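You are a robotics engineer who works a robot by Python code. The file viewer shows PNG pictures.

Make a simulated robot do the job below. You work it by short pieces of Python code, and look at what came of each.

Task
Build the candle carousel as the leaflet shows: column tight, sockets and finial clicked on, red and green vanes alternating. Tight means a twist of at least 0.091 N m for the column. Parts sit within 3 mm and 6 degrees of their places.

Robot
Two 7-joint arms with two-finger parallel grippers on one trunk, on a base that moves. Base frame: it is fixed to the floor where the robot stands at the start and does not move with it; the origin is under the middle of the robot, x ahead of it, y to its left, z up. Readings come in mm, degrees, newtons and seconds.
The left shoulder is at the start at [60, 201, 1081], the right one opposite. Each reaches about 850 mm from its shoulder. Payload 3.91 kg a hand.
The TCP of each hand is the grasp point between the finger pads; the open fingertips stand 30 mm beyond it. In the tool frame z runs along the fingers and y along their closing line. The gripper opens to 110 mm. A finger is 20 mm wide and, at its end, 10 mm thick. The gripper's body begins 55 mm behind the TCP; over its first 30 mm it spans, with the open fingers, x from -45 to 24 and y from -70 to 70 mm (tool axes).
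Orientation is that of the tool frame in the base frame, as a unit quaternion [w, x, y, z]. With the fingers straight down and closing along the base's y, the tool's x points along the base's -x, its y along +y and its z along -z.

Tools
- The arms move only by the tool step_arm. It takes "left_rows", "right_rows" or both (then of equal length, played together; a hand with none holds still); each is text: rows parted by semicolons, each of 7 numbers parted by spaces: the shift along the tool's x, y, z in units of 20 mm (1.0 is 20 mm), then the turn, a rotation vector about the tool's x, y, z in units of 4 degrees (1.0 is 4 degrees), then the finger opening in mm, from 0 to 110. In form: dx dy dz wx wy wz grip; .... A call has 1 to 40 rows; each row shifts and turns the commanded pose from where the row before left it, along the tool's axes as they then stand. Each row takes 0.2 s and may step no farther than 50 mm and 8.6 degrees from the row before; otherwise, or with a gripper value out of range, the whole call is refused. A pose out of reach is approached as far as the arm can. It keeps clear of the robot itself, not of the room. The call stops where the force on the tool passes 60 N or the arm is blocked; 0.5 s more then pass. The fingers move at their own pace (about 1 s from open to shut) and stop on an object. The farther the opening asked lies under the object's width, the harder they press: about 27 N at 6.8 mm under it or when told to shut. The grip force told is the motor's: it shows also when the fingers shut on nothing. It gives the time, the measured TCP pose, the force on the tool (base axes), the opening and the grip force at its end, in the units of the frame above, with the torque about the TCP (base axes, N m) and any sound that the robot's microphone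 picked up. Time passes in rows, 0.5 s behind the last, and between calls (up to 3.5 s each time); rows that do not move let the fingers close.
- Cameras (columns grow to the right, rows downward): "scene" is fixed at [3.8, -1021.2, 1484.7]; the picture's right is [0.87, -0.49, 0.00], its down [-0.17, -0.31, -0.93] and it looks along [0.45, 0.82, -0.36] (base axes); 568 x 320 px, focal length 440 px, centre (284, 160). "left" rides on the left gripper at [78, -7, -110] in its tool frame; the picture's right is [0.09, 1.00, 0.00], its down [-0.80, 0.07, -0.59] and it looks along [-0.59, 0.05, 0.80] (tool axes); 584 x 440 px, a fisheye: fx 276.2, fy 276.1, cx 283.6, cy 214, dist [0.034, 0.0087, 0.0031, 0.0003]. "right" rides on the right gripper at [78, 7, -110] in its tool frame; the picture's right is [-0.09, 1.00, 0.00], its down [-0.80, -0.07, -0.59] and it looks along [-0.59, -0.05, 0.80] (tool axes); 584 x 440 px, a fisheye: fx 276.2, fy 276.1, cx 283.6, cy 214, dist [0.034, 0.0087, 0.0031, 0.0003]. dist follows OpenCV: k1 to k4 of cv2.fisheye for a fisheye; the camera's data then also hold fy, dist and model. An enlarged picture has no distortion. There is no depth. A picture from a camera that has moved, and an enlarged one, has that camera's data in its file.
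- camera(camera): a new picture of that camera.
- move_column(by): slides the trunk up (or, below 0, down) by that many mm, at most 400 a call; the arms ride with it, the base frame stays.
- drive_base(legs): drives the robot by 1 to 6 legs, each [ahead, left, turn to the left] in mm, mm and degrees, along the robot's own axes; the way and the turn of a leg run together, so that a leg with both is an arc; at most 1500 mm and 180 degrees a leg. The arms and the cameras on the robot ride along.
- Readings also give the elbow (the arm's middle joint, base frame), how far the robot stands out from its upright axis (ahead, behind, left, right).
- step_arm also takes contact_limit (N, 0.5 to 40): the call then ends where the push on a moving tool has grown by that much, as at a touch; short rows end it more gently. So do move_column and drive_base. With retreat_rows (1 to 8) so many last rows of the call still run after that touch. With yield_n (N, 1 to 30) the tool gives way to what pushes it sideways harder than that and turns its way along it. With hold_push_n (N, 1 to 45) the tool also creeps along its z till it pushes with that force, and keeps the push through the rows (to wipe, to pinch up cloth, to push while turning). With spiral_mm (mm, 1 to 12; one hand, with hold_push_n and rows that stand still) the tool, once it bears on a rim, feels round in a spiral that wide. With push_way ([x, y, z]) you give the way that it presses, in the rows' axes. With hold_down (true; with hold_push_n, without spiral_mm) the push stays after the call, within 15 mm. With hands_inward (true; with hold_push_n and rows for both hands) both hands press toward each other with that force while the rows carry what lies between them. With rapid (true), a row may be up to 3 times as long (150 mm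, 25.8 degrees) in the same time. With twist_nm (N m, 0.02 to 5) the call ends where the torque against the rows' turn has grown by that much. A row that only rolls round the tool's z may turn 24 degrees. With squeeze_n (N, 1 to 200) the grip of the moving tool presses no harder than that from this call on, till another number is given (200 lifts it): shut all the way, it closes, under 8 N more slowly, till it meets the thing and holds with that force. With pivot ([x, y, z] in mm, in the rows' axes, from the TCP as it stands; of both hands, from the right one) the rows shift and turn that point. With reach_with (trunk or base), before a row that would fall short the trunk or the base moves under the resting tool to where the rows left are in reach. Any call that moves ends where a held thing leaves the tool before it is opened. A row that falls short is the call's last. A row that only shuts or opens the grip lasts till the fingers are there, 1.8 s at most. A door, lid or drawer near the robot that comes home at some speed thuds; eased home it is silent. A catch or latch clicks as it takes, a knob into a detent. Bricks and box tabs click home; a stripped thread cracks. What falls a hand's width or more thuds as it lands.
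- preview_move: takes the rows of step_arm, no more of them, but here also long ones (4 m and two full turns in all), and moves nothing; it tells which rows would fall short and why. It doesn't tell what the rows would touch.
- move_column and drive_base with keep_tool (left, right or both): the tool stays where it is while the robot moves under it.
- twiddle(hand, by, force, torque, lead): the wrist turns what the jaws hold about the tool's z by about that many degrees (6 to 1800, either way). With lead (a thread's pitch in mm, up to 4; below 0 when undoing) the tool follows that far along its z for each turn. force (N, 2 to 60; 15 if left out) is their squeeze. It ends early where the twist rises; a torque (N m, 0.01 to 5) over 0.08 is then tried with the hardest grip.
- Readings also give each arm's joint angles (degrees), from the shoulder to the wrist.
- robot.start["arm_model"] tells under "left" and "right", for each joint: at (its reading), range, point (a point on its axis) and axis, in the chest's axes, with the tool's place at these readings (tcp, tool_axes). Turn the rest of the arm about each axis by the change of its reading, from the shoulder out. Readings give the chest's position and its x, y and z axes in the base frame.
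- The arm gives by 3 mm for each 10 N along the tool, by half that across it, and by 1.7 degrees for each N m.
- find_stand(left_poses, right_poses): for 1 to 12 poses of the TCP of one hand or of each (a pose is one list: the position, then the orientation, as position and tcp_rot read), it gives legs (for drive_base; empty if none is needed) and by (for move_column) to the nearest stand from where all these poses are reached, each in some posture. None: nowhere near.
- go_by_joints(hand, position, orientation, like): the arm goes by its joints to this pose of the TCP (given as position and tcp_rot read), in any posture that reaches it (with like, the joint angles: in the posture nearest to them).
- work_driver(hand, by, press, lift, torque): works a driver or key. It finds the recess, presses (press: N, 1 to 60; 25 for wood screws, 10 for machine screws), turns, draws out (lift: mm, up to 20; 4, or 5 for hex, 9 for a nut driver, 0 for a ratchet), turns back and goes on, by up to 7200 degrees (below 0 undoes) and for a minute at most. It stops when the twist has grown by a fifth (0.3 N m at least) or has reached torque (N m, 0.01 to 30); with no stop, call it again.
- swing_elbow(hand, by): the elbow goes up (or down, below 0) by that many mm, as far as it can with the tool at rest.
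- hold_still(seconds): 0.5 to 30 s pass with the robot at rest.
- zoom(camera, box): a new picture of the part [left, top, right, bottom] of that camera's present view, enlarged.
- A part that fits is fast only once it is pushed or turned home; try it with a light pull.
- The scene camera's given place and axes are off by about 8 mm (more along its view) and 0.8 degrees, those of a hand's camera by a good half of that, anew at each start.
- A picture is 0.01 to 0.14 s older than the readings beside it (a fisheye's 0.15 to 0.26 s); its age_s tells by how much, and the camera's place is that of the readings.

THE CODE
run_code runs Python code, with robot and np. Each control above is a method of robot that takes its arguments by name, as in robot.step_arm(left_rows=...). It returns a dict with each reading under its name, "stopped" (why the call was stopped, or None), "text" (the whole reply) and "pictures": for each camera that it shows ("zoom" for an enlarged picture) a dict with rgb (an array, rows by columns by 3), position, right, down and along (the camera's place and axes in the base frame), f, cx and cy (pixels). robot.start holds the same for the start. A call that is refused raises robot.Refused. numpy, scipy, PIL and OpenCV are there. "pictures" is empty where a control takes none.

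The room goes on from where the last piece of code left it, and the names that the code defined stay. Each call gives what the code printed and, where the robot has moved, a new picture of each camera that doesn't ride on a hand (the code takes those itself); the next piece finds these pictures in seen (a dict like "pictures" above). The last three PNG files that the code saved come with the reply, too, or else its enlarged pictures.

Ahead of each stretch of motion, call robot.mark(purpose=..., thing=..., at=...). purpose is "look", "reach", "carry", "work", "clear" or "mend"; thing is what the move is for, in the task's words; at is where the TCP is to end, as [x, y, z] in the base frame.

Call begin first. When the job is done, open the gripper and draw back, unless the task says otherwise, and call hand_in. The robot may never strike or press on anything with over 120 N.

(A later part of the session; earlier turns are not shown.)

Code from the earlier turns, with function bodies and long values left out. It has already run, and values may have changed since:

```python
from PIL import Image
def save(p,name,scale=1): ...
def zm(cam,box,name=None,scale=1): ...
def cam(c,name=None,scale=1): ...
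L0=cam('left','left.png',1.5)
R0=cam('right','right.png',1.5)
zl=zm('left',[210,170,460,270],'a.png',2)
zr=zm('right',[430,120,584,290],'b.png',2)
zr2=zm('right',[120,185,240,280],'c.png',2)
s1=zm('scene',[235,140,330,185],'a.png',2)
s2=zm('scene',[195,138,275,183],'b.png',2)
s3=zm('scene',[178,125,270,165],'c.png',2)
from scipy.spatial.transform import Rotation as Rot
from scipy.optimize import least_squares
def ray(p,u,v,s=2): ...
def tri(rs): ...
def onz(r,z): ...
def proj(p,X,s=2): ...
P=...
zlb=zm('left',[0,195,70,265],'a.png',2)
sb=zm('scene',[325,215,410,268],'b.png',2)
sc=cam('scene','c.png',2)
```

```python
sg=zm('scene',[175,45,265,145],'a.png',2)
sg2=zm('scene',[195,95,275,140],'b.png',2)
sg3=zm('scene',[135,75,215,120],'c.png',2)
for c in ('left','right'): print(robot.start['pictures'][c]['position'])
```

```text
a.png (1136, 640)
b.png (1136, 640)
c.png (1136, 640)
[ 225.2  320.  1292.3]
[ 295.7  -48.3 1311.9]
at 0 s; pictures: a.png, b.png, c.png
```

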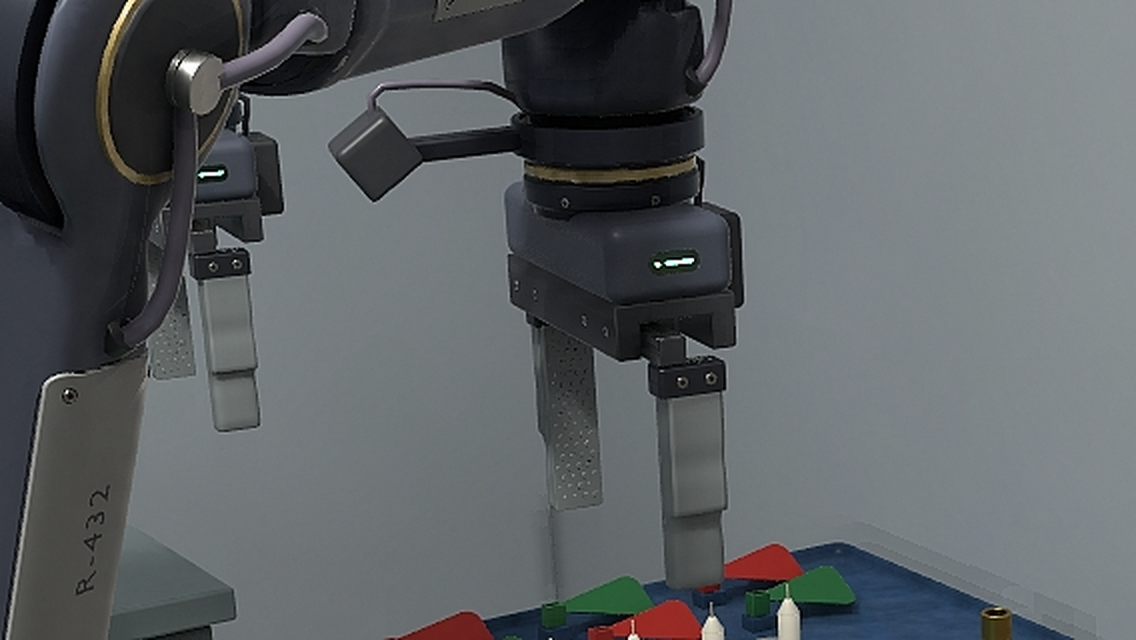

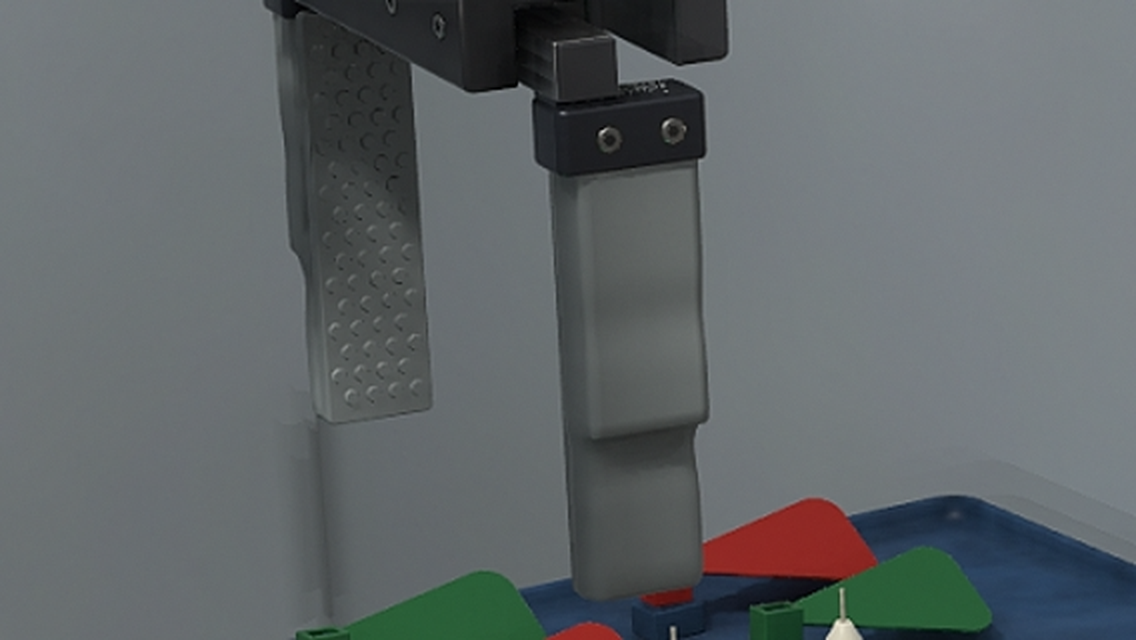

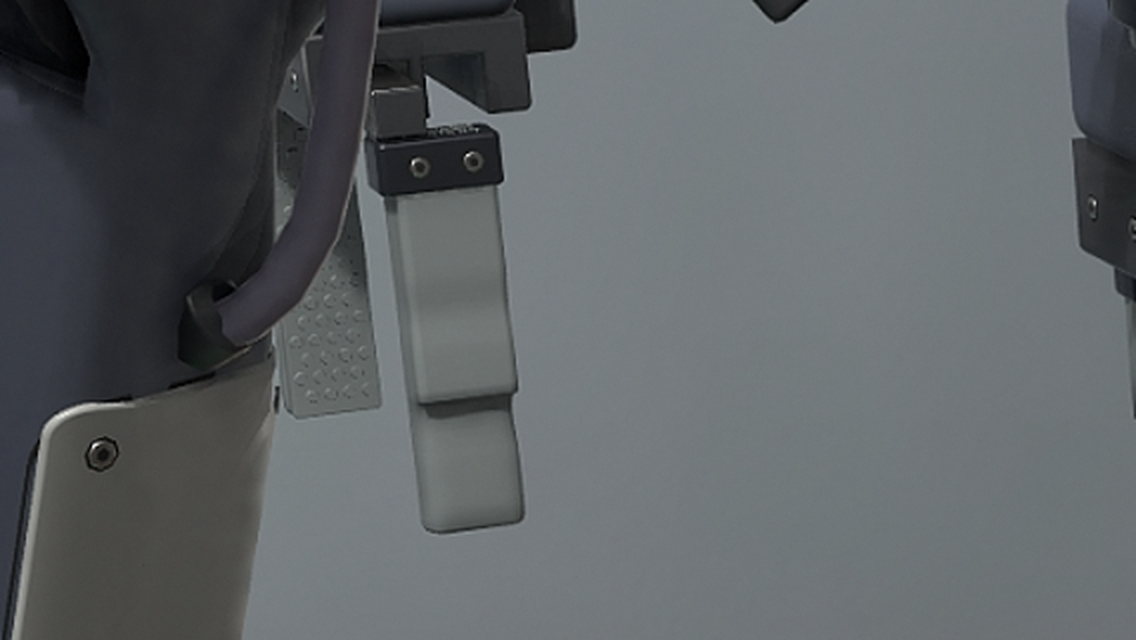

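```python
fl1=zm('left',[150,140,230,220]);fl2=zm('left',[350,150,430,230])
fr1=zm('right',[150,160,230,240]);fr2=zm('right',[350,145,430,225])
def sheet(ps,name,s=1,cols=2):
    ims=[Image.fromarray(np.asarray(p['rgb']).astype('uint8')) for p in ps]
    ims=[im.resize((int(im.width*s),int(im.height*s)),Image.LANCZOS) for im in ims]
    w=max(i.width for i in ims);h=max(i.height for i in ims)
    S=Image.new('RGB',(w*cols,h*((len(ims)+cols-1)//cols)))
    for k,i in enumerate(ims): S.paste(i,((k%cols)*w,(k//cols)*h))
    S.save(name);print(name,S.size,w,h)
sheet([fl1,fl2,fr1,fr2],'a.png')
def T(r,h):
    q=r[h+'_tcp_rot'];return np.array(r[h+'_position'],float),Rot.from_quat([q[1],q[2],q[3],q[0]]).as_matrix()
for h,ps in (('left',(fl1,fl2)),('right',(fr1,fr2))):
    p,R=T(robot.start,h)
    for pic,sy in zip(ps,(-1,1)):
        print(h,sy,[proj(pic,p+R@np.array([sx*10,sy*55,30]),1) for sx in (1,-1)])
    for sy in (-1,1):
        print(' scene',sy,[proj(sg2 if h=='right' else sg3,p+R@np.array([sx*10,sy*55,30]),2) for sx in (1,-1)])
```

```text
a.png (1168, 1168) 584 584
left -1 [array([282.89, 161.06]), array([310.64, 360.45])]
left 1 [array([177.16, 199.87]), array([116.89, 380.69])]
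 scene -1 [array([326.86, 501.61]), array([422.36, 490.07])]
 scene 1 [array([202.99, 392.11]), array([293.18, 382.01])]
right -1 [array([279.49, 103.15]), array([343.8 , 290.88])]
right 1 [array([163.1 , 118.38]), array([139.64, 310.89])]
 scene -1 [array([485.34, 585.08]), array([598.61, 567.06])]
 scene 1 [array([247.41, 417.38]), array([353.51, 402.17])]
at 0 s; pictures: a.png
```

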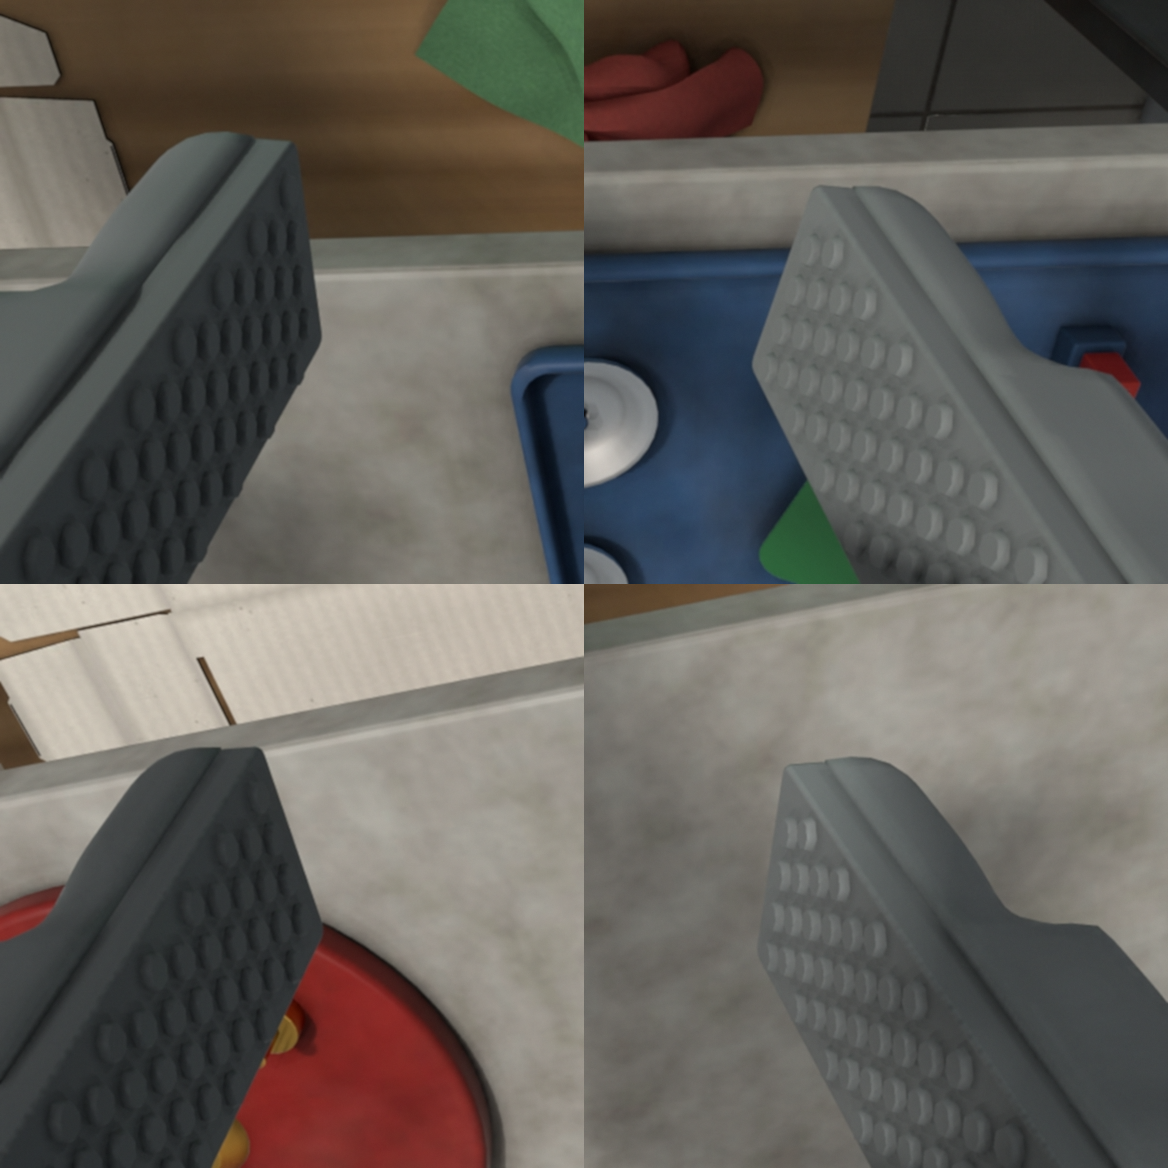

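```python
def Rc(p): 
    M=np.array([p['right'],p['down'],p['along']],float).T
    U,_,Vt=np.linalg.svd(M);return U@Vt
# nominal mounts
MOUNT={}
for h,pp,t in (('left',L0,[78,-7,-110]),('right',R0,[78,7,-110])):
    _,R=T(robot.start,h); MOUNT[h]=(np.array(t,float),R.T@Rc(pp)); print(h,MOUNT[h][1].T.round(4).tolist())
def camdir(p,u,v,s=2):
    o,d=ray(p,u,v,s);return Rc(p).T@d
OBS=[]   # (cam, shot, pos, Rc, dir_cam, point, sigma_rad)
def addobs(c,shot,p,u,v,name,s=2,sig=2.0):
    OBS.append((c,shot,np.array(p['position'],float),Rc(p),camdir(p,u,v,s),name,sig/s/p['f']))
def which(p):
    for c,q in (('scene',s1),('left',L0),('right',R0)):
        if np.allclose(p['position'],q['position']): return c
P.update({'pN':[(sb,566,362),(zlb,124,518)],   # near right
 'pW':[(sb,293,184),(zlb,482,525)],
 'pF':[(sb,589,76),(zlb,718,772),(zr2,791,789)],
 'pE':[(sb,870,240),(zlb,394,766)],
 'stud':[(sb,577,220),(zlb,445,647)]})
for k,v in P.items():
    for p,u,vv in v:
        c=which(p); addobs(c,c+'0',p,u,vv,k,2,2.5)
# fingertip observations in own hand camera: (hand, dir_cam, tool point, sigma)
FOBS=[]
for h,pic,sy,pts in (('left',fl1,-1,[(294,141),(322,340)]),('left',fl2,1,[(236,185),(168,367)]),('right',fr1,-1,[(262,164),(324,346)]),('right',fr2,1,[(202,181),(173,361)])):
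    for sx,(u,v) in zip((1,-1),pts): FOBS.append((h,camdir(pic,u,v,1),sx,sy,110.,2.5/pic['f']))
# fingertip seen by scene: (hand, shot, campos, Rc, pic dir, sx, sy, width, sigma)
SOBS=[]
def addS(h,shot,hp,pic,u,v,sx,sy,w,s=2,sig=2.5): SOBS.append((h,shot,np.array(hp['position'],float),Rc(hp),np.array(pic['position'],float),Rc(pic),camdir(pic,u,v,s),sx,sy,w,sig/s/pic['f']))
addS('right','right0',R0,sg2,328,423,1,1,110);addS('right','right0',R0,sg2,433,410,-1,1,110)
addS('left','left0',L0,sg3,296,419,1,1,110);addS('left','left0',L0,sg3,382,407,-1,1,110)
PRI=[]  # extra priors: functions of pts dict -> residual list
CAL={c:np.zeros(6) for c in ('scene','left','right')}
PTS={}
def BA(verbose=True,shot_sig=(0.8,0.08)):
    names=sorted({o[5] for o in OBS}); shots=sorted({o[1] for o in OBS if o[0]!='scene'}|{o[1] for o in SOBS})
    x0=[CAL['scene'],CAL['left'],CAL['right'],np.zeros(3)]+[np.zeros(6) for s in shots]
    for n in names:
        if n not in PTS: PTS[n]=tri([(o[2],o[3]@o[4]) for o in OBS if o[5]==n])[0]
        x0.append(PTS[n])
    x0=np.concatenate(x0)
    def unpack(x):
        cal={'scene':x[0:6],'left':x[6:12],'right':x[12:18]};g=x[18:21]
        sh={s:x[21+6*i:27+6*i] for i,s in enumerate(shots)};k=21+6*len(shots)
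        return cal,g,sh,{n:x[k+3*i:k+3*i+3] for i,n in enumerate(names)}
    def res(x,det=False):
        cal,g,sh,pts=unpack(x);r=[];lab=[]
        dR={c:Rot.from_rotvec(np.radians(cal[c][3:])).as_matrix() for c in cal}
        sR={s:Rot.from_rotvec(np.radians(sh[s][3:])).as_matrix() for s in sh}
        def e(v,d,sig):
            v=v/np.linalg.norm(v);a=np.cross(d,[0,1,0]);a/=np.linalg.norm(a);b=np.cross(d,a);return [v@a/sig,v@b/sig]
        for c,s,pos,R,d,n,sig in OBS:
            if c!='scene': pos=pos+sh[s][:3];R=sR[s]@R
            r+=e((R@dR[c]).T@(pts[n]-pos-R@cal[c][:3]),d,sig);lab.append((c,s,n))
        def tip(sx,sy,w): return np.array([sx*(10+g[0]),sy*(w/2+g[1]),30+g[2]])
        for h,d,sx,sy,w,sig in FOBS:
            t,R=MOUNT[h]; r+=e((R@dR[h]).T@(tip(sx,sy,w)-t-R@cal[h][:3]),d,sig);lab.append((h,'tip',sx,sy,w))
        for h,s,hp,hR,pos,R,d,sx,sy,w,sig in SOBS:
            t,Rm=MOUNT[h];Rt=sR[s]@hR@Rm.T;X=hp+sh[s][:3]+Rt@(tip(sx,sy,w)-t)
            r+=e((R@dR['scene']).T@(X-pos-R@cal['scene'][:3]),d,sig);lab.append((h,s,'Stip',sx,sy))
        if det: return np.array(r).reshape(-1,2),lab
        r+=list(cal['scene']/[6,6,12,.6,.6,.6])+list(cal['left']/[3,3,4,.4,.4,.4])+list(cal['right']/[3,3,4,.4,.4,.4])+list(g/[.7,.5,.7])
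        for s in shots: r+=list(sh[s][:3]/shot_sig[0])+list(sh[s][3:]/shot_sig[1])
        for f in PRI: r+=list(f(pts))
        return np.array(r)
    S=least_squares(res,x0,loss='soft_l1',f_scale=2.0)
    cal,g,sh,pts=unpack(S.x);CAL.update(cal);PTS.update(pts)
    cov=np.linalg.pinv(S.jac.T@S.jac);sd=unpack(np.sqrt(np.diag(cov)))
    global SH,GT; SH=sh;GT=g
    if verbose:
        for c in cal: print(c,cal[c],'+-',sd[0][c])
        print('g',g,'cost',S.cost)
        for s in sh: print(s,sh[s])
        for n in names: print(n,pts[n],'+-',sd[3][n])
    r,lab=res(S.x,True)
    for a,l in zip(r,lab):
        if np.abs(a).max()>2.2: print('big',l,a)
def same_z(ns,sig=0.3): return lambda p:[(p[n][2]-np.mean([p[m][2] for m in ns]))/sig for n in ns]
PRI[:]=[same_z(['c1','c2','c3','c4'],.5),same_z(['sA','sB','sD']),same_z(['d1','d2','d3','d4']),same_z(['pN','pW','pF','pE']),same_z(['g1','g2','g3','r1','r2'],.5)]
BA()
```

```text
left [[0.09, 0.9959, 0.0018], [-0.8009, 0.0735, -0.5942], [-0.592, 0.052, 0.8043]]
right [[-0.0889, 0.996, 0.0009], [-0.8006, -0.0709, -0.595], [-0.5926, -0.0537, 0.8037]]
scene [ -3.83  -1.8  -13.05  -0.06  -0.54   0.49] +- [3.   3.   8.33 0.15 0.17 0.17]
left [-1.53 -0.08  4.24 -0.24  0.01 -0.06] +- [0.56 0.76 1.5  0.22 0.18 0.1 ]
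right [ 0.07 -4.31  3.52  0.1   0.5  -0.24] +- [0.62 0.76 1.48 0.22 0.2  0.1 ]
g [-0.33  0.79 -0.25] cost 13.82358560527225
left0 [ 0.63 -0.09  0.28  0.   -0.03 -0.01]
right0 [-0.54  0.09 -0.33 -0.02  0.02  0.05]
c1 [492.91 387.41 978.85] +- [1.79 1.62 1.91]
c2 [544.75 394.83 978.75] +- [2.33 2.98 2.  ]
c3 [596.33 401.73 978.74] +- [2.69 3.12 2.01]
c4 [648.29 408.73 978.8 ] +- [3.12 3.33 2.01]
d1 [484.43 452.64 912.95] +- [2.01 2.08 2.35]
d2 [545.95 460.64 912.94] +- [2.4  2.22 2.36]
d3 [607.36 468.26 912.95] +- [2.94 3.07 2.38]
d4 [669.36 477.2  912.96] +- [3.4  3.29 2.38]
finial [600.68 317.17 944.32] +- [3.21 4.17 2.89]
g1 [464.96 525.05 924.72] +- [2.28 4.1  2.66]
g2 [571.45 601.31 924.71] +- [3.04 4.59 2.67]
g3 [692.96 554.69 924.72] +- [3.9  4.52 2.67]
hub [512.75 331.14 935.58] +- [1.93 1.54 2.08]
pE [ 671.71 -332.41  929.64] +- [3.15 2.89 2.62]
pF [ 665.88 -250.6   929.59] +- [2.96 2.39 2.59]
pN [ 589.54 -337.99  929.61] +- [2.58 2.79 2.62]
pW [ 583.91 -256.17  929.59] +- [2.47 2.44 2.59]
pin [663.41 310.69 908.99] +- [3.75 4.13 3.18]
r1 [457.08 585.83 924.71] +- [2.32 4.47 2.66]
r2 [579.07 539.58 924.76] +- [2.84 2.98 2.61]
sA [688.39 393.34 930.53] +- [3.38 3.16 2.14]
sB [797.91 426.68 930.5 ] +- [4.33 3.75 2.14]
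sD [494.65 264.85 930.49] +- [1.78 1.36 2.08]
stud [ 627.81 -294.1   927.66] +- [2.82 2.68 2.68]
at 0 s; pictures: none, as the robot has not moved
```

```python
def cname(p):
    if 'cam' in p: return p['cam']
    return which(p)
def cpose(p):
    c=cname(p);R=Rc(p);pos=np.array(p['position'],float)
    return pos+R@CAL[c][:3],R@Rot.from_rotvec(np.radians(CAL[c][3:])).as_matrix()
def cfix(p):
    pos,R=cpose(p);q=dict(p);q.update(position=pos,right=R[:,0],down=R[:,1],along=R[:,2]);return q
def cray(p,u,v,s=2): return ray(cfix(p),u,v,s)
def cproj(p,X,s=2): return proj(cfix(p),X,s)
def zat(p,u,v,xy,s=2):
    o,d=cray(p,u,v,s);t=((np.array(xy[:2])-o[:2])@d[:2])/(d[:2]@d[:2]);return (o+t*d)[2]
def mmpx(p,X,s=2):
    q=cfix(p);return ((np.array(X)-q['position'])@q['along'])/p['f']/s
def zm(c,box,name=None,scale=2):
    z=robot.zoom(camera=c,box=[float(b) for b in box])['pictures']['zoom'];z['cam']=c
    if name: save(z,name,scale)
    return z
def cam(c,name=None,scale=2):
    z=robot.camera(camera=c)['pictures'][c];z['cam']=c
    if name: save(z,name,scale)
    return z
st=PTS['stud'];m=mmpx(sb,st);print('mm/px',m)
print('stud dia',30*m,'boss top dia',98*m,'boss bottom',155*m,'base dia',848*m,'z boss top',zat(sb,575,270,st),'boss bottom',zat(sb,574,301,st))
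p=PTS['pN'];m=mmpx(sb,p);print('peg',30*m,'collar',83*m,'z',zat(sb,563,425,p),zat(sb,561,456,p))
# table edge
for nm,a,b in (('front-left corner',(zl,1137,347),(sc,348,304)),):
    print(nm,tri([cray(*a),cray(*b)]))
for nm,uv in (('FR',(838,603)),('BR',(1040,479)),('FL',(348,304)),('leafL',(640,379)),('leafR',(864,490))):
    print(nm,onz(cray(sc,*uv),893))
p=PTS['sA'];m=mmpx(s1,p);print('socket dia',60*m,'bore',42*m,'bottom',zat(s1,373,232,p),'groove',zat(s1,372,192,p))
p=PTS['sD'];m=mmpx(s2,p);print('socket dia',83*m,'bore',58*m,'bottom',zat(s2,527,550,p))
print('sC',onz(cray(s1,512,261),930.5))
p=PTS['c1'];m=mmpx(s2,p);print('candle dia',51*m,'cone top',zat(s2,319,131,p),'shoulder',zat(s2,321,160,p),'cup top',zat(s2,334,342,p),'cup bottom',zat(s2,338,388,p),'cup dia',87*m)
p=PTS['d1'];m=mmpx(s2,p);print('dish dia',161*m,'rim z',zat(s2,213,266,p),'peg',23*m,'ped bottom',zat(s2,218,315,p))
p=PTS['hub'];m=mmpx(s2,p);print('hub dia',233*m,'boss',78*m,'pin',23*m,'boss top',zat(s2,486,349,p),'disc top',zat(s2,493,432,p))
p=PTS['finial'];m=mmpx(s1,p);print('finial bulb',70*m,'neck',53*m,'bulb z',zat(s1,224,302,p),'neck top',zat(s1,225,328,p),'bottom',zat(s1,227,361,p))
p=PTS['pin'];m=mmpx(s1,p);print('col dia',45*m,'pin',19*m, onz(cray(s1,470,277),909),onz(cray(s1,788,156),909),onz(cray(zr,156,748),909))
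```

```text
mm/px 0.20485609167946195
stud dia 6.145682750383859 boss top dia 20.07589698458727 boss bottom 31.7526942103166 base dia 173.71796574418374 z boss top 915.8773313034676 boss bottom 908.5496324767047
peg 5.842207919712931 collar 16.163441911205776 z 915.4633574869758 908.3819990496677
front-left corner (array([397.89, 647.64, 887.7 ]), [0.8, 0.8])
FR [ 584.59 -513.38  893.  ]
BR [ 980.83 -463.27  893.  ]
FL [395.22 633.44 893.  ]
leafL [705.7   43.78 893.  ]
leafR [ 768.38 -371.69  893.  ]
socket dia 19.14236941244355 bore 13.399658588710484 bottom 900.6308282787263 groove 914.3021350344713
socket dia 19.753591965135577 bore 13.803714867203174 bottom 900.3923515289389
sC [678.05 278.   930.5 ]
candle dia 12.810108479174785 cone top 969.8626324074605 shoulder 962.1102474370805 cup top 912.811989351434 cup bottom 900.1613044893311 cup dia 21.852537993886397
dish dia 42.335213174443076 rim z 913.9095399129984 peg 6.047887596349011 ped bottom 900.0702808623697
hub dia 57.71370318916477 boss 19.32046716203799 pin 5.697060829831715 boss top 926.0764367409536 disc top 903.787269014341
finial bulb 20.91570195896831 neck 15.836174340361719 bulb z 919.3679373145815 neck top 910.9672738087063 bottom 900.2489872169945
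col dia 13.748051114678733 pin 5.804732692864354 [686.51 322.42 909.  ] [827.96 367.96 909.  ] [692.4  320.85 909.  ]
at 0 s; pictures: none, as the robot has not moved
```

```python
ba=zm('left',[110,0,400,140],'a.png',2)
bb=zm('right',[190,0,480,140],'b.png',2)
for nm,uv in (('FR',(838,603)),('BR',(1040,479)),('FL',(348,304)),('leafL',(640,379)),('leafR',(864,490)),('leaf foot back',(950,441))):
    print(nm,onz(cray(sc,*uv),896.5))
print('tray corners',[onz(cray(*a),906) for a in ((s1,1010,213),(s2,480,600),(s3,30,360),(s3,1040,133))])
wl=zm('scene',[240,110,400,200],'c.png',2)
```

```text
a.png (1168, 1168)
b.png (1168, 1168)
FR [ 581.14 -516.4   896.5 ]
BR [ 975.06 -466.59  896.5 ]
FL [392.87 623.71 896.5 ]
leafL [701.54  37.5  896.5 ]
leafR [ 763.85 -375.54  896.5 ]
leaf foot back [ 958.76 -343.83  896.5 ]
tray corners [array([865.74, 292.59, 906.  ]), array([468.89, 230.72, 906.  ]), array([421.05, 624.92, 906.  ]), array([811.7 , 680.21, 906.  ])]
c.png (1136, 640)
at 0 s; pictures: a.png, b.png, c.png
```

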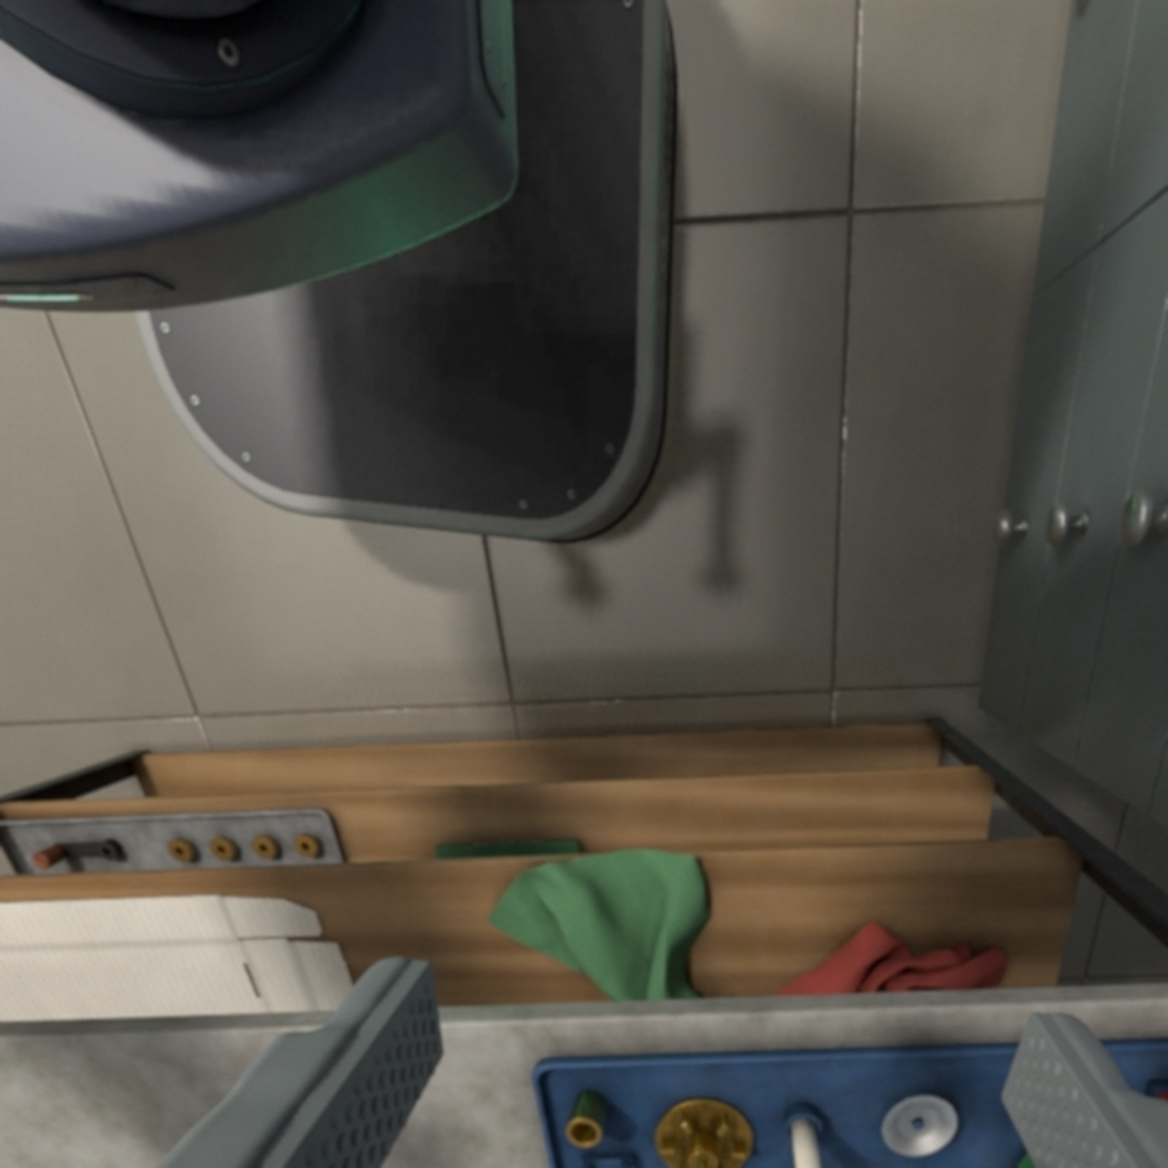

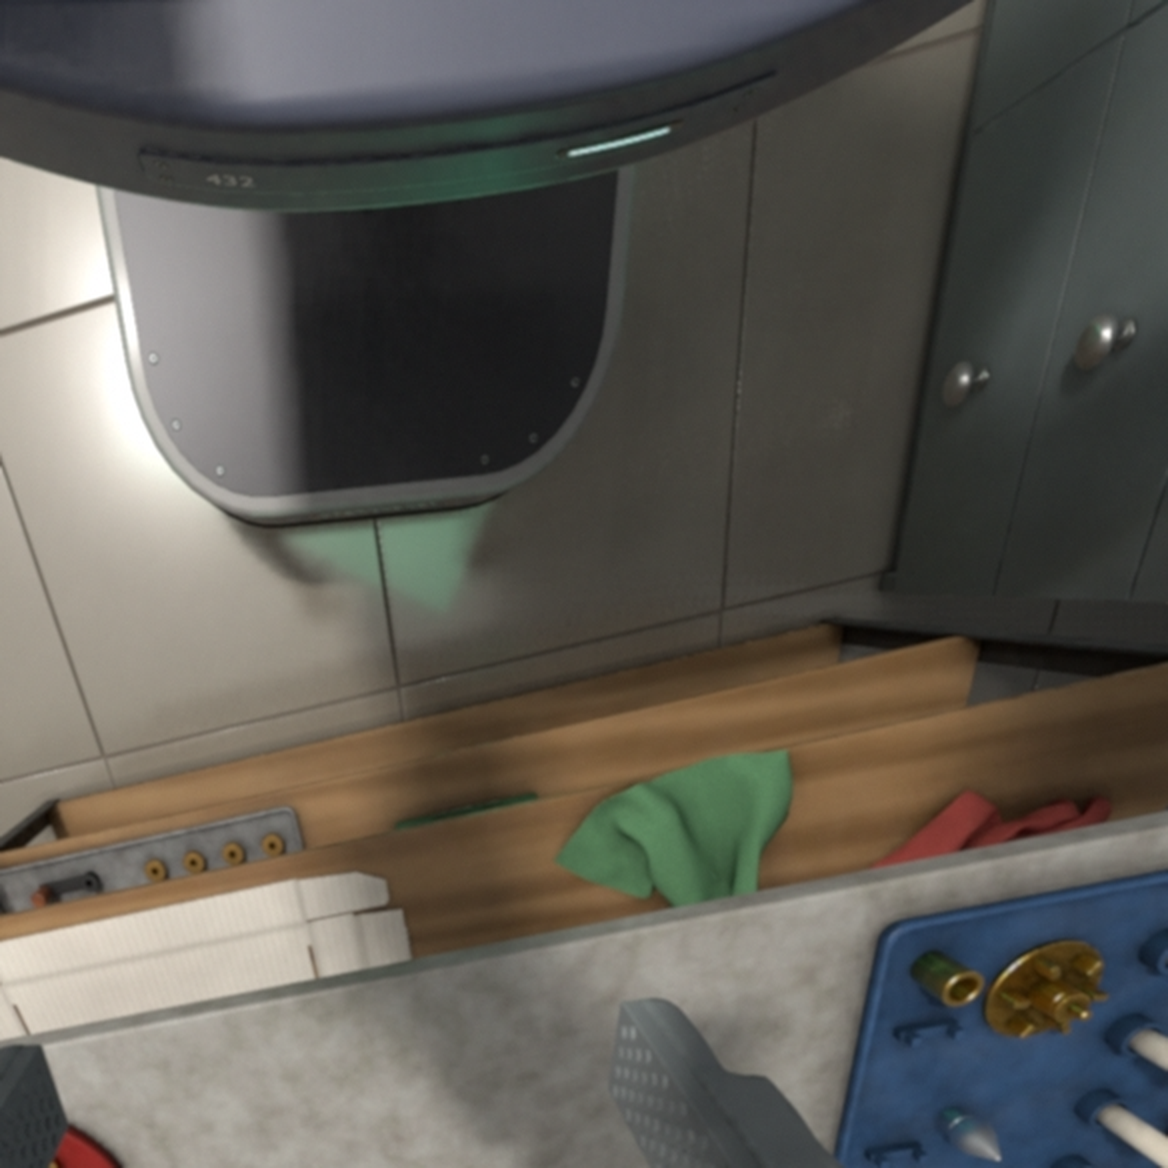

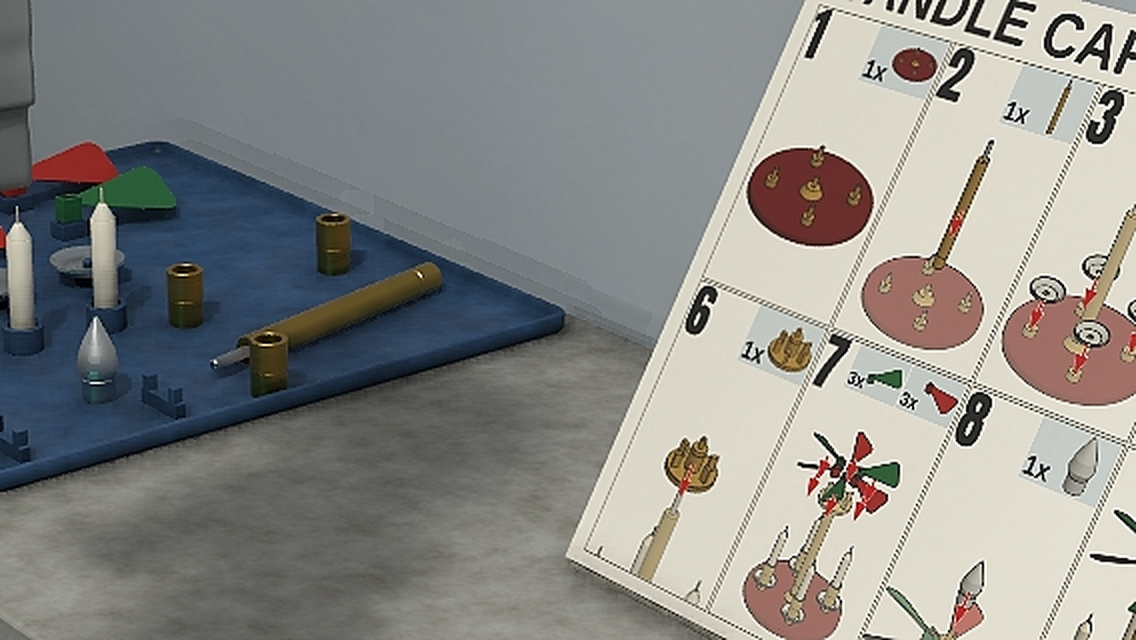

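```python
for a,b in (((165,327),(153,357)),((195,400),(176,424)),((246,457),(220,470)),((523,504),(485,459)),((571,494),(533,438)),((610,448),(574,382))):
    print('screw',tri([cray(ba,*a),cray(bb,*b)]))
zb=tri([cray(ba,246,457),cray(bb,220,470)])[0][2]
print([onz(cray(bb,*uv),zb-20) for uv in ((100,200),(130,380),(180,480),(260,525),(400,517),(500,497),(580,425),(620,300))])
print('chest light',tri([cray(ba,78,298),cray(bb,668,131)]))
print('chest front',[onz(cray(bb,*uv),790) for uv in ((0,160),(300,211),(600,175),(950,10))],[onz(cray(ba,*uv),790) for uv in ((100,310),(400,250),(515,190))])
print('knobs',tri([cray(ba,1005,527),cray(bb,958,383)]),tri([cray(ba,1057,525),cray(bb,1097,342)]))
print('cab corner floor',tri([cray(ba,980,708),cray(bb,892,585)]))
print('leg',tri([cray(ba,935,720),cray(bb,830,625)]),tri([cray(ba,140,757),cray(bb,55,803)]))
# leaflet top
print('leaf top R',tri([cray(sc,960,264),cray(L0,20,548,1.5)]))
print('leaf bot R',tri([cray(sc,864,490),cray(zlb,511,882)]))
print('leaf bot L',tri([cray(sc,640,379),cray(R0,509,381,1.5)]))
print('table edge', [onz(cray(bb,*uv),896.5) for uv in ((30,1045),(600,932),(1160,835))])
print('cab top', tri([cray(sc,336,274),cray(L0,722,268,1.5)]))
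```

```text
screw (array([ 115.89, -207.53,  253.17]), [1.2, 1.2])
screw (array([ 164.45, -195.27,  252.39]), [1.1, 1.1])
screw (array([ 202.6 , -157.31,  253.23]), [1.2, 1.2])
screw (array([215.25, 112.34, 256.29]), [0.4, 0.4])
screw (array([202.94, 160.26, 254.3 ]), [0.4, 0.4])
screw (array([164.26, 198.41, 249.59]), [0.1, 0.1])
[array([   7.94, -236.28,  233.23]), array([ 125.46, -237.09,  233.23]), array([ 204.13, -202.78,  233.23]), array([ 247.56, -124.28,  233.23]), array([252.95,  26.32, 233.23]), array([244.91, 132.61, 233.23]), array([194.58, 211.42, 233.23]), array([108.66, 240.3 , 233.23])]
chest light (array([178.92,  79.37, 874.27]), [0.3, 0.3])
chest front [array([ 142.14, -178.17,  790.  ]), array([166.56, -52.42, 790.  ]), array([166.66,  77.15, 790.  ]), array([134.64, 210.97, 790.  ])] [array([171.58,  38.79, 790.  ]), array([141.46, 171.98, 790.  ]), array([120.02, 221.53, 790.  ])]
knobs (array([186.41, 625.78, 161.62]), [0.3, 0.3]) (array([188.08, 618.9 , 359.17]), [0.4, 0.4])
cab corner floor (array([371.64, 677.41,  56.68]), [5.0, 5.0])
leg (array([406.76, 635.28,   2.97]), [3.0, 3.0]) (array([ 548.17, -498.06,   29.57]), [3.2, 3.2])
leaf top R (array([ 901.9 , -358.37, 1161.46]), [1.9, 1.9])
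leaf bot R (array([ 754.68, -382.83,  902.29]), [1.0, 1.0])
leaf bot L (array([702.8 ,  36.7 , 898.49]), [2.3, 2.3])
table edge [array([ 505.99, -247.24,  896.5 ]), array([463.33,  82.93, 896.5 ]), array([435.08, 359.89, 896.5 ])]
cab top (array([379.6 , 653.45, 951.62]), [3.3, 3.3])
at 0 s; pictures: none, as the robot has not moved
```

```python
AM=robot.start['arm_model']
def rv(a,t):
    a=np.array(a,float);a/=np.linalg.norm(a);K=np.array([[0,-a[2],a[1]],[a[2],0,-a[0]],[-a[1],a[0],0]]);return np.eye(3)+np.sin(t)*K+(1-np.cos(t))*K@K
def fk(h,q,full=False):
    m=AM[h];R=np.eye(3);t=np.zeros(3);pts=[];ax=[]
    for i in range(7):
        p=np.array(m['point'][i]);pts.append(R@p+t);ax.append(R@np.array(m['axis'][i]))
        Ri=rv(m['axis'][i],np.radians(q[i]-m['at'][i]));t=R@(p-Ri@p)+t;R=R@Ri
    P_=R@np.array(m['tcp'])+t;Rt=R@np.array(m['tool_axes']).T
    return (P_,Rt,pts,ax) if full else (P_,Rt)
def Rz(a): return rv([0,0,1],np.radians(a))
def down(psi):
    x=np.array([np.cos(np.radians(psi)),np.sin(np.radians(psi)),0]);z=np.array([0,0,-1.]);return np.array([x,np.cross(z,x),z]).T
def ik(h,p,R,q0,stand,it=60):
    Rb=Rz(stand[2]);pl=Rb.T@(np.array(p)-[stand[0],stand[1],stand[3]]);Rl=Rb.T@R
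    rg=np.array(AM[h]['range']);q=np.array(q0,float)
    for k in range(it):
        P_,Rt,pts,ax=fk(h,q,True)
        e=np.r_[(pl-P_)/300,Rot.from_matrix(Rl@Rt.T).as_rotvec()]
        if np.abs(e).max()<2e-4: break
        J=np.array([np.r_[np.cross(a,P_-o)/300,a] for a,o in zip(ax,pts)]).T
        dq=J.T@np.linalg.solve(J@J.T+1e-3*np.eye(6),e);dq=np.degrees(dq);dq*=min(1,15/np.abs(dq).max())
        q=np.clip(q+dq,rg[:,0],rg[:,1])
    return q,np.abs(e).max()*300,Rb@pts[3]+[stand[0],stand[1],stand[3]]
TH=7.3;U=Rz(TH)[:,0];V=Rz(TH)[:,1]
def uv(p): return np.array([p[:2]@U[:2],p[:2]@V[:2]])
PTS['sC']=np.array([678,278,930.5]);PTS['r3']=PTS['g3']+PTS['r1']-PTS['g1']
for k in PTS: print(k,uv(PTS[k]))
need={'sB':(798,427,945),'col':(765,348,933),'r3':(685,616,945),'g3':(693,555,945),'r1':(457,586,945),'d4':(669,477,940),'pE':(672,-332,950),'pEh':(672,-332,1060),'pN':(590,-338,1060),'hubtop':(645,-310,1170)}
for hd in (0,-15,-30,-45,-60):
    a=np.radians(-hd);ext=130*np.cos(a)+118*np.sin(a)+120;uc=470-30-ext
    best=None
    for vc in range(-250,150,5):
        c=uc*U+vc*V;S=c+Rz(TH+hd)@[59,201,0]+[0,0,1140]
        d={k:np.linalg.norm(np.array(p)+[0,0,205]-S) for k,p in need.items()}
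        if best is None or max(d.values())<best[0]: best=(max(d.values()),vc,c,S,d)
    print(hd,round(best[0]),best[1],best[2],best[3],{k:round(v) for k,v in best[4].items()})
```

```text
c1 [538.14 321.64]
c2 [590.51 322.41]
c3 [642.54 322.7 ]
c4 [694.97 323.04]
d1 [538.02 387.42]
d2 [600.06 387.53]
d3 [661.93 387.29]
d4 [724.57 388.28]
finial [636.11 238.27]
g1 [527.9  461.71]
g2 [643.23 523.83]
g3 [757.82 462.14]
hub [550.67 263.3 ]
pE [ 624.03 -415.06]
pF [ 628.64 -333.18]
pN [ 541.81 -410.16]
pW [ 546.63 -328.28]
pin [697.51 223.88]
r1 [527.82 523.01]
r2 [642.94 461.63]
sA [732.79 302.68]
sB [845.66 321.84]
sD [524.29 199.85]
stud [ 585.35 -371.49]
sC [707.83 189.6 ]
r3 [757.73 523.44]
0 658 -90 [199.9  -65.13   0.  ] [ 232.88  141.74 1140.  ] {'sB': 633, 'col': 571, 'r3': 655, 'g3': 619, 'r1': 498, 'd4': 550, 'pE': 646, 'pEh': 658, 'pN': 611, 'hubtop': 655}
-15 642 -75 [172.09 -53.57   0.  ] [ 257.49  137.71 1140.  ] {'sB': 613, 'col': 549, 'r3': 642, 'g3': 603, 'r1': 491, 'd4': 533, 'pE': 627, 'pEh': 639, 'pN': 594, 'hubtop': 637}
-30 624 -45 [152.93 -25.78   0.  ] [ 284.93  136.88 1140.  ] {'sB': 589, 'col': 524, 'r3': 624, 'g3': 584, 'r1': 481, 'd4': 513, 'pE': 608, 'pEh': 621, 'pN': 578, 'hubtop': 620}
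-45 607 -5 [144.1   13.42   0.  ] [ 313.7   136.37 1140.  ] {'sB': 565, 'col': 498, 'r3': 607, 'g3': 565, 'r1': 472, 'd4': 492, 'pE': 590, 'pEh': 603, 'pN': 563, 'hubtop': 604}
-60 591 45 [145.85  64.05   0.  ] [ 341.5   138.92 1140.  ] {'sB': 540, 'col': 472, 'r3': 588, 'g3': 545, 'r1': 462, 'd4': 471, 'pE': 576, 'pEh': 589, 'pN': 552, 'hubtop': 591}
at 0 s; pictures: none, as the robot has not moved
```

```python
from scipy.spatial.transform import Slerp
sw=zm('scene',[470,65,530,125]);swl=zm('left',[0,375,50,425])
sheet([sw,swl],'a.png')
def quat(R):
    q=Rot.from_matrix(R).as_quat();return [float(q[3]),float(q[0]),float(q[1]),float(q[2])]
def horiz(az,pitch=0):
    z=np.array([np.cos(np.radians(az))*np.cos(np.radians(pitch)),np.sin(np.radians(az))*np.cos(np.radians(pitch)),-np.sin(np.radians(pitch))])
    y=np.array([-np.sin(np.radians(az)),np.cos(np.radians(az)),0]);y=-y if np.cross(y,z)[2]<0 else y
    return np.array([np.cross(y,z),y,z]).T
print(horiz(0,0),horiz(0,89.9),down(180))
stand=[139.5,12.8,-37.7,1131]
q=robot.start['left_joint angles']
for nm,p,R in (('col',(765,348,933),down(199.5)),('sB',(798,427,945),down(187)),('d4',(669,477,945),down(187)),('r3',(685,616,945),down(187)),('r1',(457,586,945),down(187)),('sD',(495,265,945),down(187)),('mid',(620,0,1050),down(160)),('pE',(672,-332,950),down(139)),('top',(628,-294,1150),down(127)),('hand',(628,-294,1013),horiz(-41))):
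    q,e,el=ik('left',p,R,q,stand,200);print(nm,q.round(0),round(e,1),el.round(0))
q=robot.start['right_joint angles']
for nm,p,R in (('above',(628,-294,1180),down(229)),('grip',(628,-294,1060),down(229))):
    q,e,el=ik('right',p,R,q,stand,200);print(nm,q.round(0),round(e,1),el.round(0))
```

```text
a.png (1168, 584) 584 584
[[ 0.  0.  1.]
 [ 0. -1.  0.]
 [ 1. -0. -0.]] [[ 1.  0.  0.]
 [ 0. -1.  0.]
 [ 0. -0. -1.]] [[-1.  0.  0.]
 [ 0.  1.  0.]
 [ 0.  0. -1.]]
col [ 43.  37. -29.  79.  11.  50. -13.] 0.0 [ 562.  221. 1338.]
sB [ 55.  44. -25.  58.  11.  62. -29.] 0.0 [ 576.  263. 1295.]
d4 [ 65.  32. -24.  80.  13.  51. -45.] 0.0 [ 521.  286. 1347.]
r3 [ 82.  50. -22.  40.  19.  72. -51.] 0.1 [ 530.  363. 1248.]
r1 [ 97.  29. -20.  86.  23.  49. -81.] 0.0 [ 449.  349. 1353.]
sD [ 53.   3. -19. 139. -16.  20. -12.] 0.0 [ 396.  231. 1444.]
mid [ 18.  14.  13. 113. -28.  56.  30.] 0.0 [ 453.  196. 1431.]
pE [ -7.  71.  19.  49. -39.  72.  27.] 0.1 [ 560.  -57. 1250.]
top [-11.  50.  25.  54. -36.  90.  18.] 0.0 [ 526.    1. 1353.]
hand [ -32.   65.  -19.  113. -160.   81.   -5.] 0.0 [ 452. -106. 1320.]
above [-29.  63.  14.  29. -29. 101. -52.] 0.0 [ 322. -277. 1327.]
grip [-24.  64.  14.  49. -30.  81. -47.] 0.0 [ 320. -302. 1315.]
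at 0 s; pictures: a.png
```

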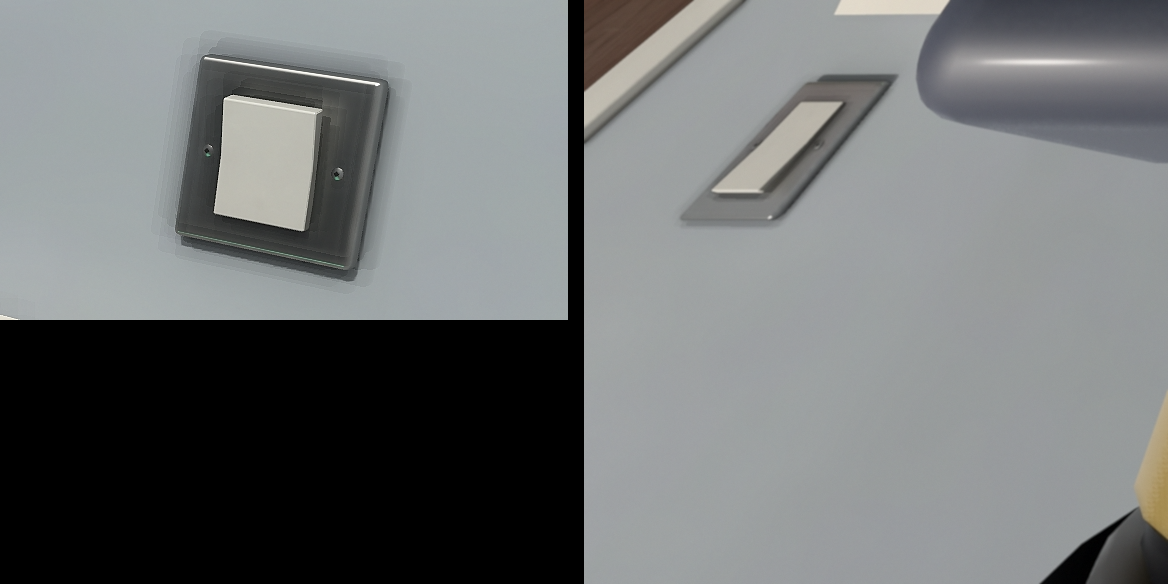

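```python
X,e=tri([cray(sw,208,150,1),cray(swl,235,146,1)]);print('switch',X,uv(X),e)
from scipy.interpolate import CubicSpline
from scipy.ndimage import gaussian_filter1d
def plan(p0,R0,wps,v=200.,w=36.,acc=500.,blend=25.,n=None):
    """smooth path through way points (p,R); corners are rounded; returns poses after each 0.2 s row"""
    Ps=[np.array(p0,float)]+[np.array(a[0],float) for a in wps];Rs=[R0]
    for a in wps: Rs.append(Rs[-1] if a[1] is None else a[1])
    k=v/w;L=[0]
    for i in range(len(wps)):
        ang=np.degrees(Rot.from_matrix(Rs[i].T@Rs[i+1]).magnitude());L.append(L[-1]+max(np.linalg.norm(Ps[i+1]-Ps[i]),ang*k,1e-3))
    L=np.array(L);N=2000;s=np.linspace(0,L[-1],N)
    PP=np.array([np.interp(s,L,[p[j] for p in Ps]) for j in range(3)]).T
    Q=Slerp(L,Rot.from_matrix(np.array(Rs)))(s).as_quat()
    for i in range(1,N):
        if Q[i]@Q[i-1]<0: Q[i]*=-1
    if len(wps)>1 and blend>0:
        sg=min(blend/2/(L[-1]/N),N/10)
        def sm(A):
            B=np.vstack([2*A[0]-A[:0:-1],A,2*A[-1]-A[-2::-1]]);return gaussian_filter1d(B,sg,axis=0)[N-1:2*N-1]
        PP=sm(PP);Q=sm(Q)
    D=L[-1];ta=min(v/acc,np.sqrt(D/acc));Tt=D/(acc*ta)+ta
    m=n or max(1,int(np.ceil(Tt/0.2-1e-6)));t=np.arange(1,m+1)/m*Tt;vv=acc*ta
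    ss=np.where(t<ta,.5*acc*t**2,np.where(t>Tt-ta,D-.5*acc*(Tt-t)**2,.5*acc*ta**2+vv*(t-ta)))
    out=[]
    for x in ss:
        p=np.array([np.interp(x,s,PP[:,j]) for j in range(3)]);q=np.array([np.interp(x,s,Q[:,j]) for j in range(4)])
        out.append((p,Rot.from_quat(q).as_matrix()))
    out[-1]=(Ps[-1],Rs[-1]);return out
def torows(p,R,poses,g):
    g=np.broadcast_to(g,len(poses));rows=[]
    for (p1,R1),gg in zip(poses,g):
        d=R.T@(p1-p)/20;w_=np.degrees(Rot.from_matrix(R.T@R1).as_rotvec())/4
        rows.append(' '.join('%.4f'%a for a in list(d)+list(w_))+' %.1f'%gg);p,R=p1,R1
    return ';'.join(rows)
for az in (-60,-75,-90,-105):
    q=np.array([43,37,-29,79,11,50,-13.]);mx=0
    ps=plan((765,348,933),down(199.5),[((740,320,1060),None),((640,-150,1080),horiz(az)),((628,-294,1013),None)])
    Q=[]
    for p,R in ps:
        q1,e,el=ik('left',p,R,q,stand,200);mx=max(mx,np.abs(q1-q).max());q=q1;Q.append(q)
    print(az,len(ps),q.round(0),round(e,1),el.round(0),mx,np.min(Q,0).round(0),np.max(Q,0).round(0))
```

```text
switch [ 954.37 -319.69 1245.91] [ 906.01 -438.36] [0.6, 0.6]
-60 27 [  3.  59.   8. 114. 161.  74. -23.] 0.0 [ 583.   17. 1289.] 13.297179332830595 [  3.  16. -34.  79.   3.  51. -23.] [ 42.  59.   8. 133. 161.  75.  21.]
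-75 26 [  8.  57.   5. 110. 137.  65. -11.] 0.0 [ 591.   43. 1292.] 11.633228790719514 [  8.  20. -34.  79.   3.  51. -12.] [ 42.  57.   5. 126. 137.  77.  24.]
-90 25 [ 10.  57.   3. 102. 113.  63.   6.] 0.0 [ 597.   54. 1288.] 9.360610440009026 [ 10.  20. -34.  79.   3.  51. -12.] [ 42.  57.   3. 116. 113.  82.  27.]
-105 24 [10. 59. -0. 91. 92. 68. 23.] 0.0 [ 601.   48. 1278.] 7.616654714811446 [ 10.  20. -34.  79.   3.  51. -12.] [ 42.  59.  -0. 104.  92.  88.  31.]
at 0 s; pictures: none, as the robot has not moved
```

```python
def show(r,hs=('left','right')):
    print('t',r['time'],'stopped',r['stopped'])
    print('\n'.join(l for l in r['text'].split('\n') if not any(l.startswith(o) for o in ('left','right') if o not in hs)))
robot.mark(purpose='reach',thing='column',at=[765,348,1010])
r=robot.move_column(by=50);show(r)
th=np.radians(-37.7);v=(Rz(37.7/2)@[139.5,12.8,0])/(np.sin(th/2)/(th/2));print(v)
r=robot.drive_base(legs=[[float(v[0]),float(v[1]),-37.7]]);show(r)
print(list(r.keys()),list(r['pictures'].keys()))
```

```text
t 1.2 stopped None
time: 1.2
left_position: [303.7, 327.5, 1232.0]
left_tcp_rot: [-0.002, 0.0, 1.0, -0.001]
left_contact_force: [0.5, -0.6, 0.7]
left_wrist_torque: [0.0, -0.02, -0.03]
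left_grip_width: 109.8
left_gripper_force: 0.1
left_joint angles: [4.3, -11.8, 1.2, 101.8, -19.8, 89.0, -2.9]
left_elbow: [-9.9, 309.4, 1443.4]
right_position: [372.6, -56.4, 1251.7]
right_tcp_rot: [-0.001, 0.0, 1.0, -0.001]
right_contact_force: [-0.5, 1.1, 0.0]
right_wrist_torque: [-0.01, 0.0, 0.04]
right_grip_width: 110.0
right_gripper_force: 0.1
right_joint angles: [-36.8, 16.0, 2.0, 86.8, -16.0, 90.2, 40.6]
right_elbow: [133.5, -261.4, 1456.8]
trunk travel left (down, up): [-575.0, 15.0]
robot x, y, heading: [1.0, -0.4, -0.1]
stands out: [426.0, 287.0, 396.0, 334.0]
chest position: [1.2, 0.5, 1130.9]
chest axes: [[1.0, 0.0, -0.0011], [0.0, 1.0, -0.0005], [0.0011, 0.0005, 1.0]]
[130.22  58.23   0.  ]
t 3.7 stopped None
time: 3.7
left_position: [583.1, 77.7, 1232.6]
left_tcp_rot: [-0.001, 0.328, 0.945, 0.0]
left_contact_force: [0.5, -0.3, -0.8]
left_wrist_torque: [-0.02, -0.02, 0.02]
left_grip_width: 109.8
left_gripper_force: 0.1
left_joint angles: [4.2, -11.7, 1.3, 101.7, -19.8, 89.0, -2.8]
left_elbow: [325.7, 260.6, 1443.2]
right_position: [399.2, -265.1, 1251.5]
right_tcp_rot: [-0.001, 0.328, 0.945, -0.001]
right_contact_force: [0.8, 0.5, 0.0]
right_wrist_torque: [0.01, 0.02, 0.01]
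right_grip_width: 110.0
right_gripper_force: 0.1
right_joint angles: [-36.7, 16.0, 2.0, 86.8, -16.0, 90.2, 40.5]
right_elbow: [88.2, -276.5, 1455.8]
trunk travel left (down, up): [-575.0, 15.0]
robot x, y, heading: [142.2, 10.4, -38.0]
stands out: [426.0, 287.0, 396.0, 334.0]
chest position: [142.9, 10.5, 1132.3]
chest axes: [[0.7843, -0.6204, -0.0012], [0.6204, 0.7843, -0.0006], [0.0013, -0.0003, 1.0]]
['stopped', 'text', 'time', 'left_position', 'left_tcp_rot', 'left_contact_force', 'left_wrist_torque', 'left_grip_width', 'left_gripper_force', 'left_joint angles', 'left_elbow', 'right_position', 'right_tcp_rot', 'right_contact_force', 'right_wrist_torque', 'right_grip_width', 'right_gripper_force', 'right_joint angles', 'right_elbow', 'trunk travel left (down, up)', 'robot x, y, heading', 'stands out', 'chest position', 'chest axes', 'pictures'] []
at 4 s; pictures: scene
```

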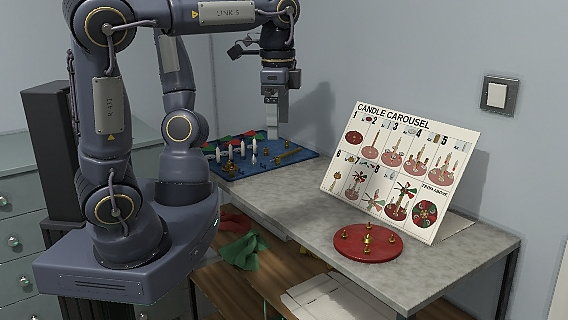

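```python
LAST=r
L1=cam('left');R1=cam('right');sheet([L1,R1],'a.png')
def toolpose(p):
    t,Rm=MOUNT[p['cam']];R=Rc(p)@Rm.T;return np.array(p['position'])-R@t,R
for h,p in (('left',L1),('right',R1)):
    a,Ra=toolpose(p);b,Rb=T(r,h);print(h,a,b,np.degrees(Rot.from_matrix(Ra@Rb.T).as_rotvec()))
def look(c,X,half,name=None,scale=2,full=None):
    f=full or cam(c);u,v=cproj(f,X,1)
    hh=half*(320/568 if c=='scene' else 1)
    W,H=(568,320) if c=='scene' else (584,440)
    return zm(c,[max(0,u-half),max(0,v-hh),min(W,u+half),min(H,v+hh)],name,scale)
r1b=look('right',PTS['stud'],55,'b.png')
l1t=look('left',(650,380,910),80,'c.png')
```

```text
a.png (1168, 440) 584 440
left [ 582.41   78.13 1231.39] [ 583.1   77.7 1232.6] [ 0.09 -0.01 -0.07]
right [ 398.42 -263.4  1252.6 ] [ 399.2 -265.1 1251.5] [0.17 0.07 0.04]
b.png (1168, 1168)
c.png (1168, 1168)
at 4 s; pictures: a.png, b.png, c.png
```

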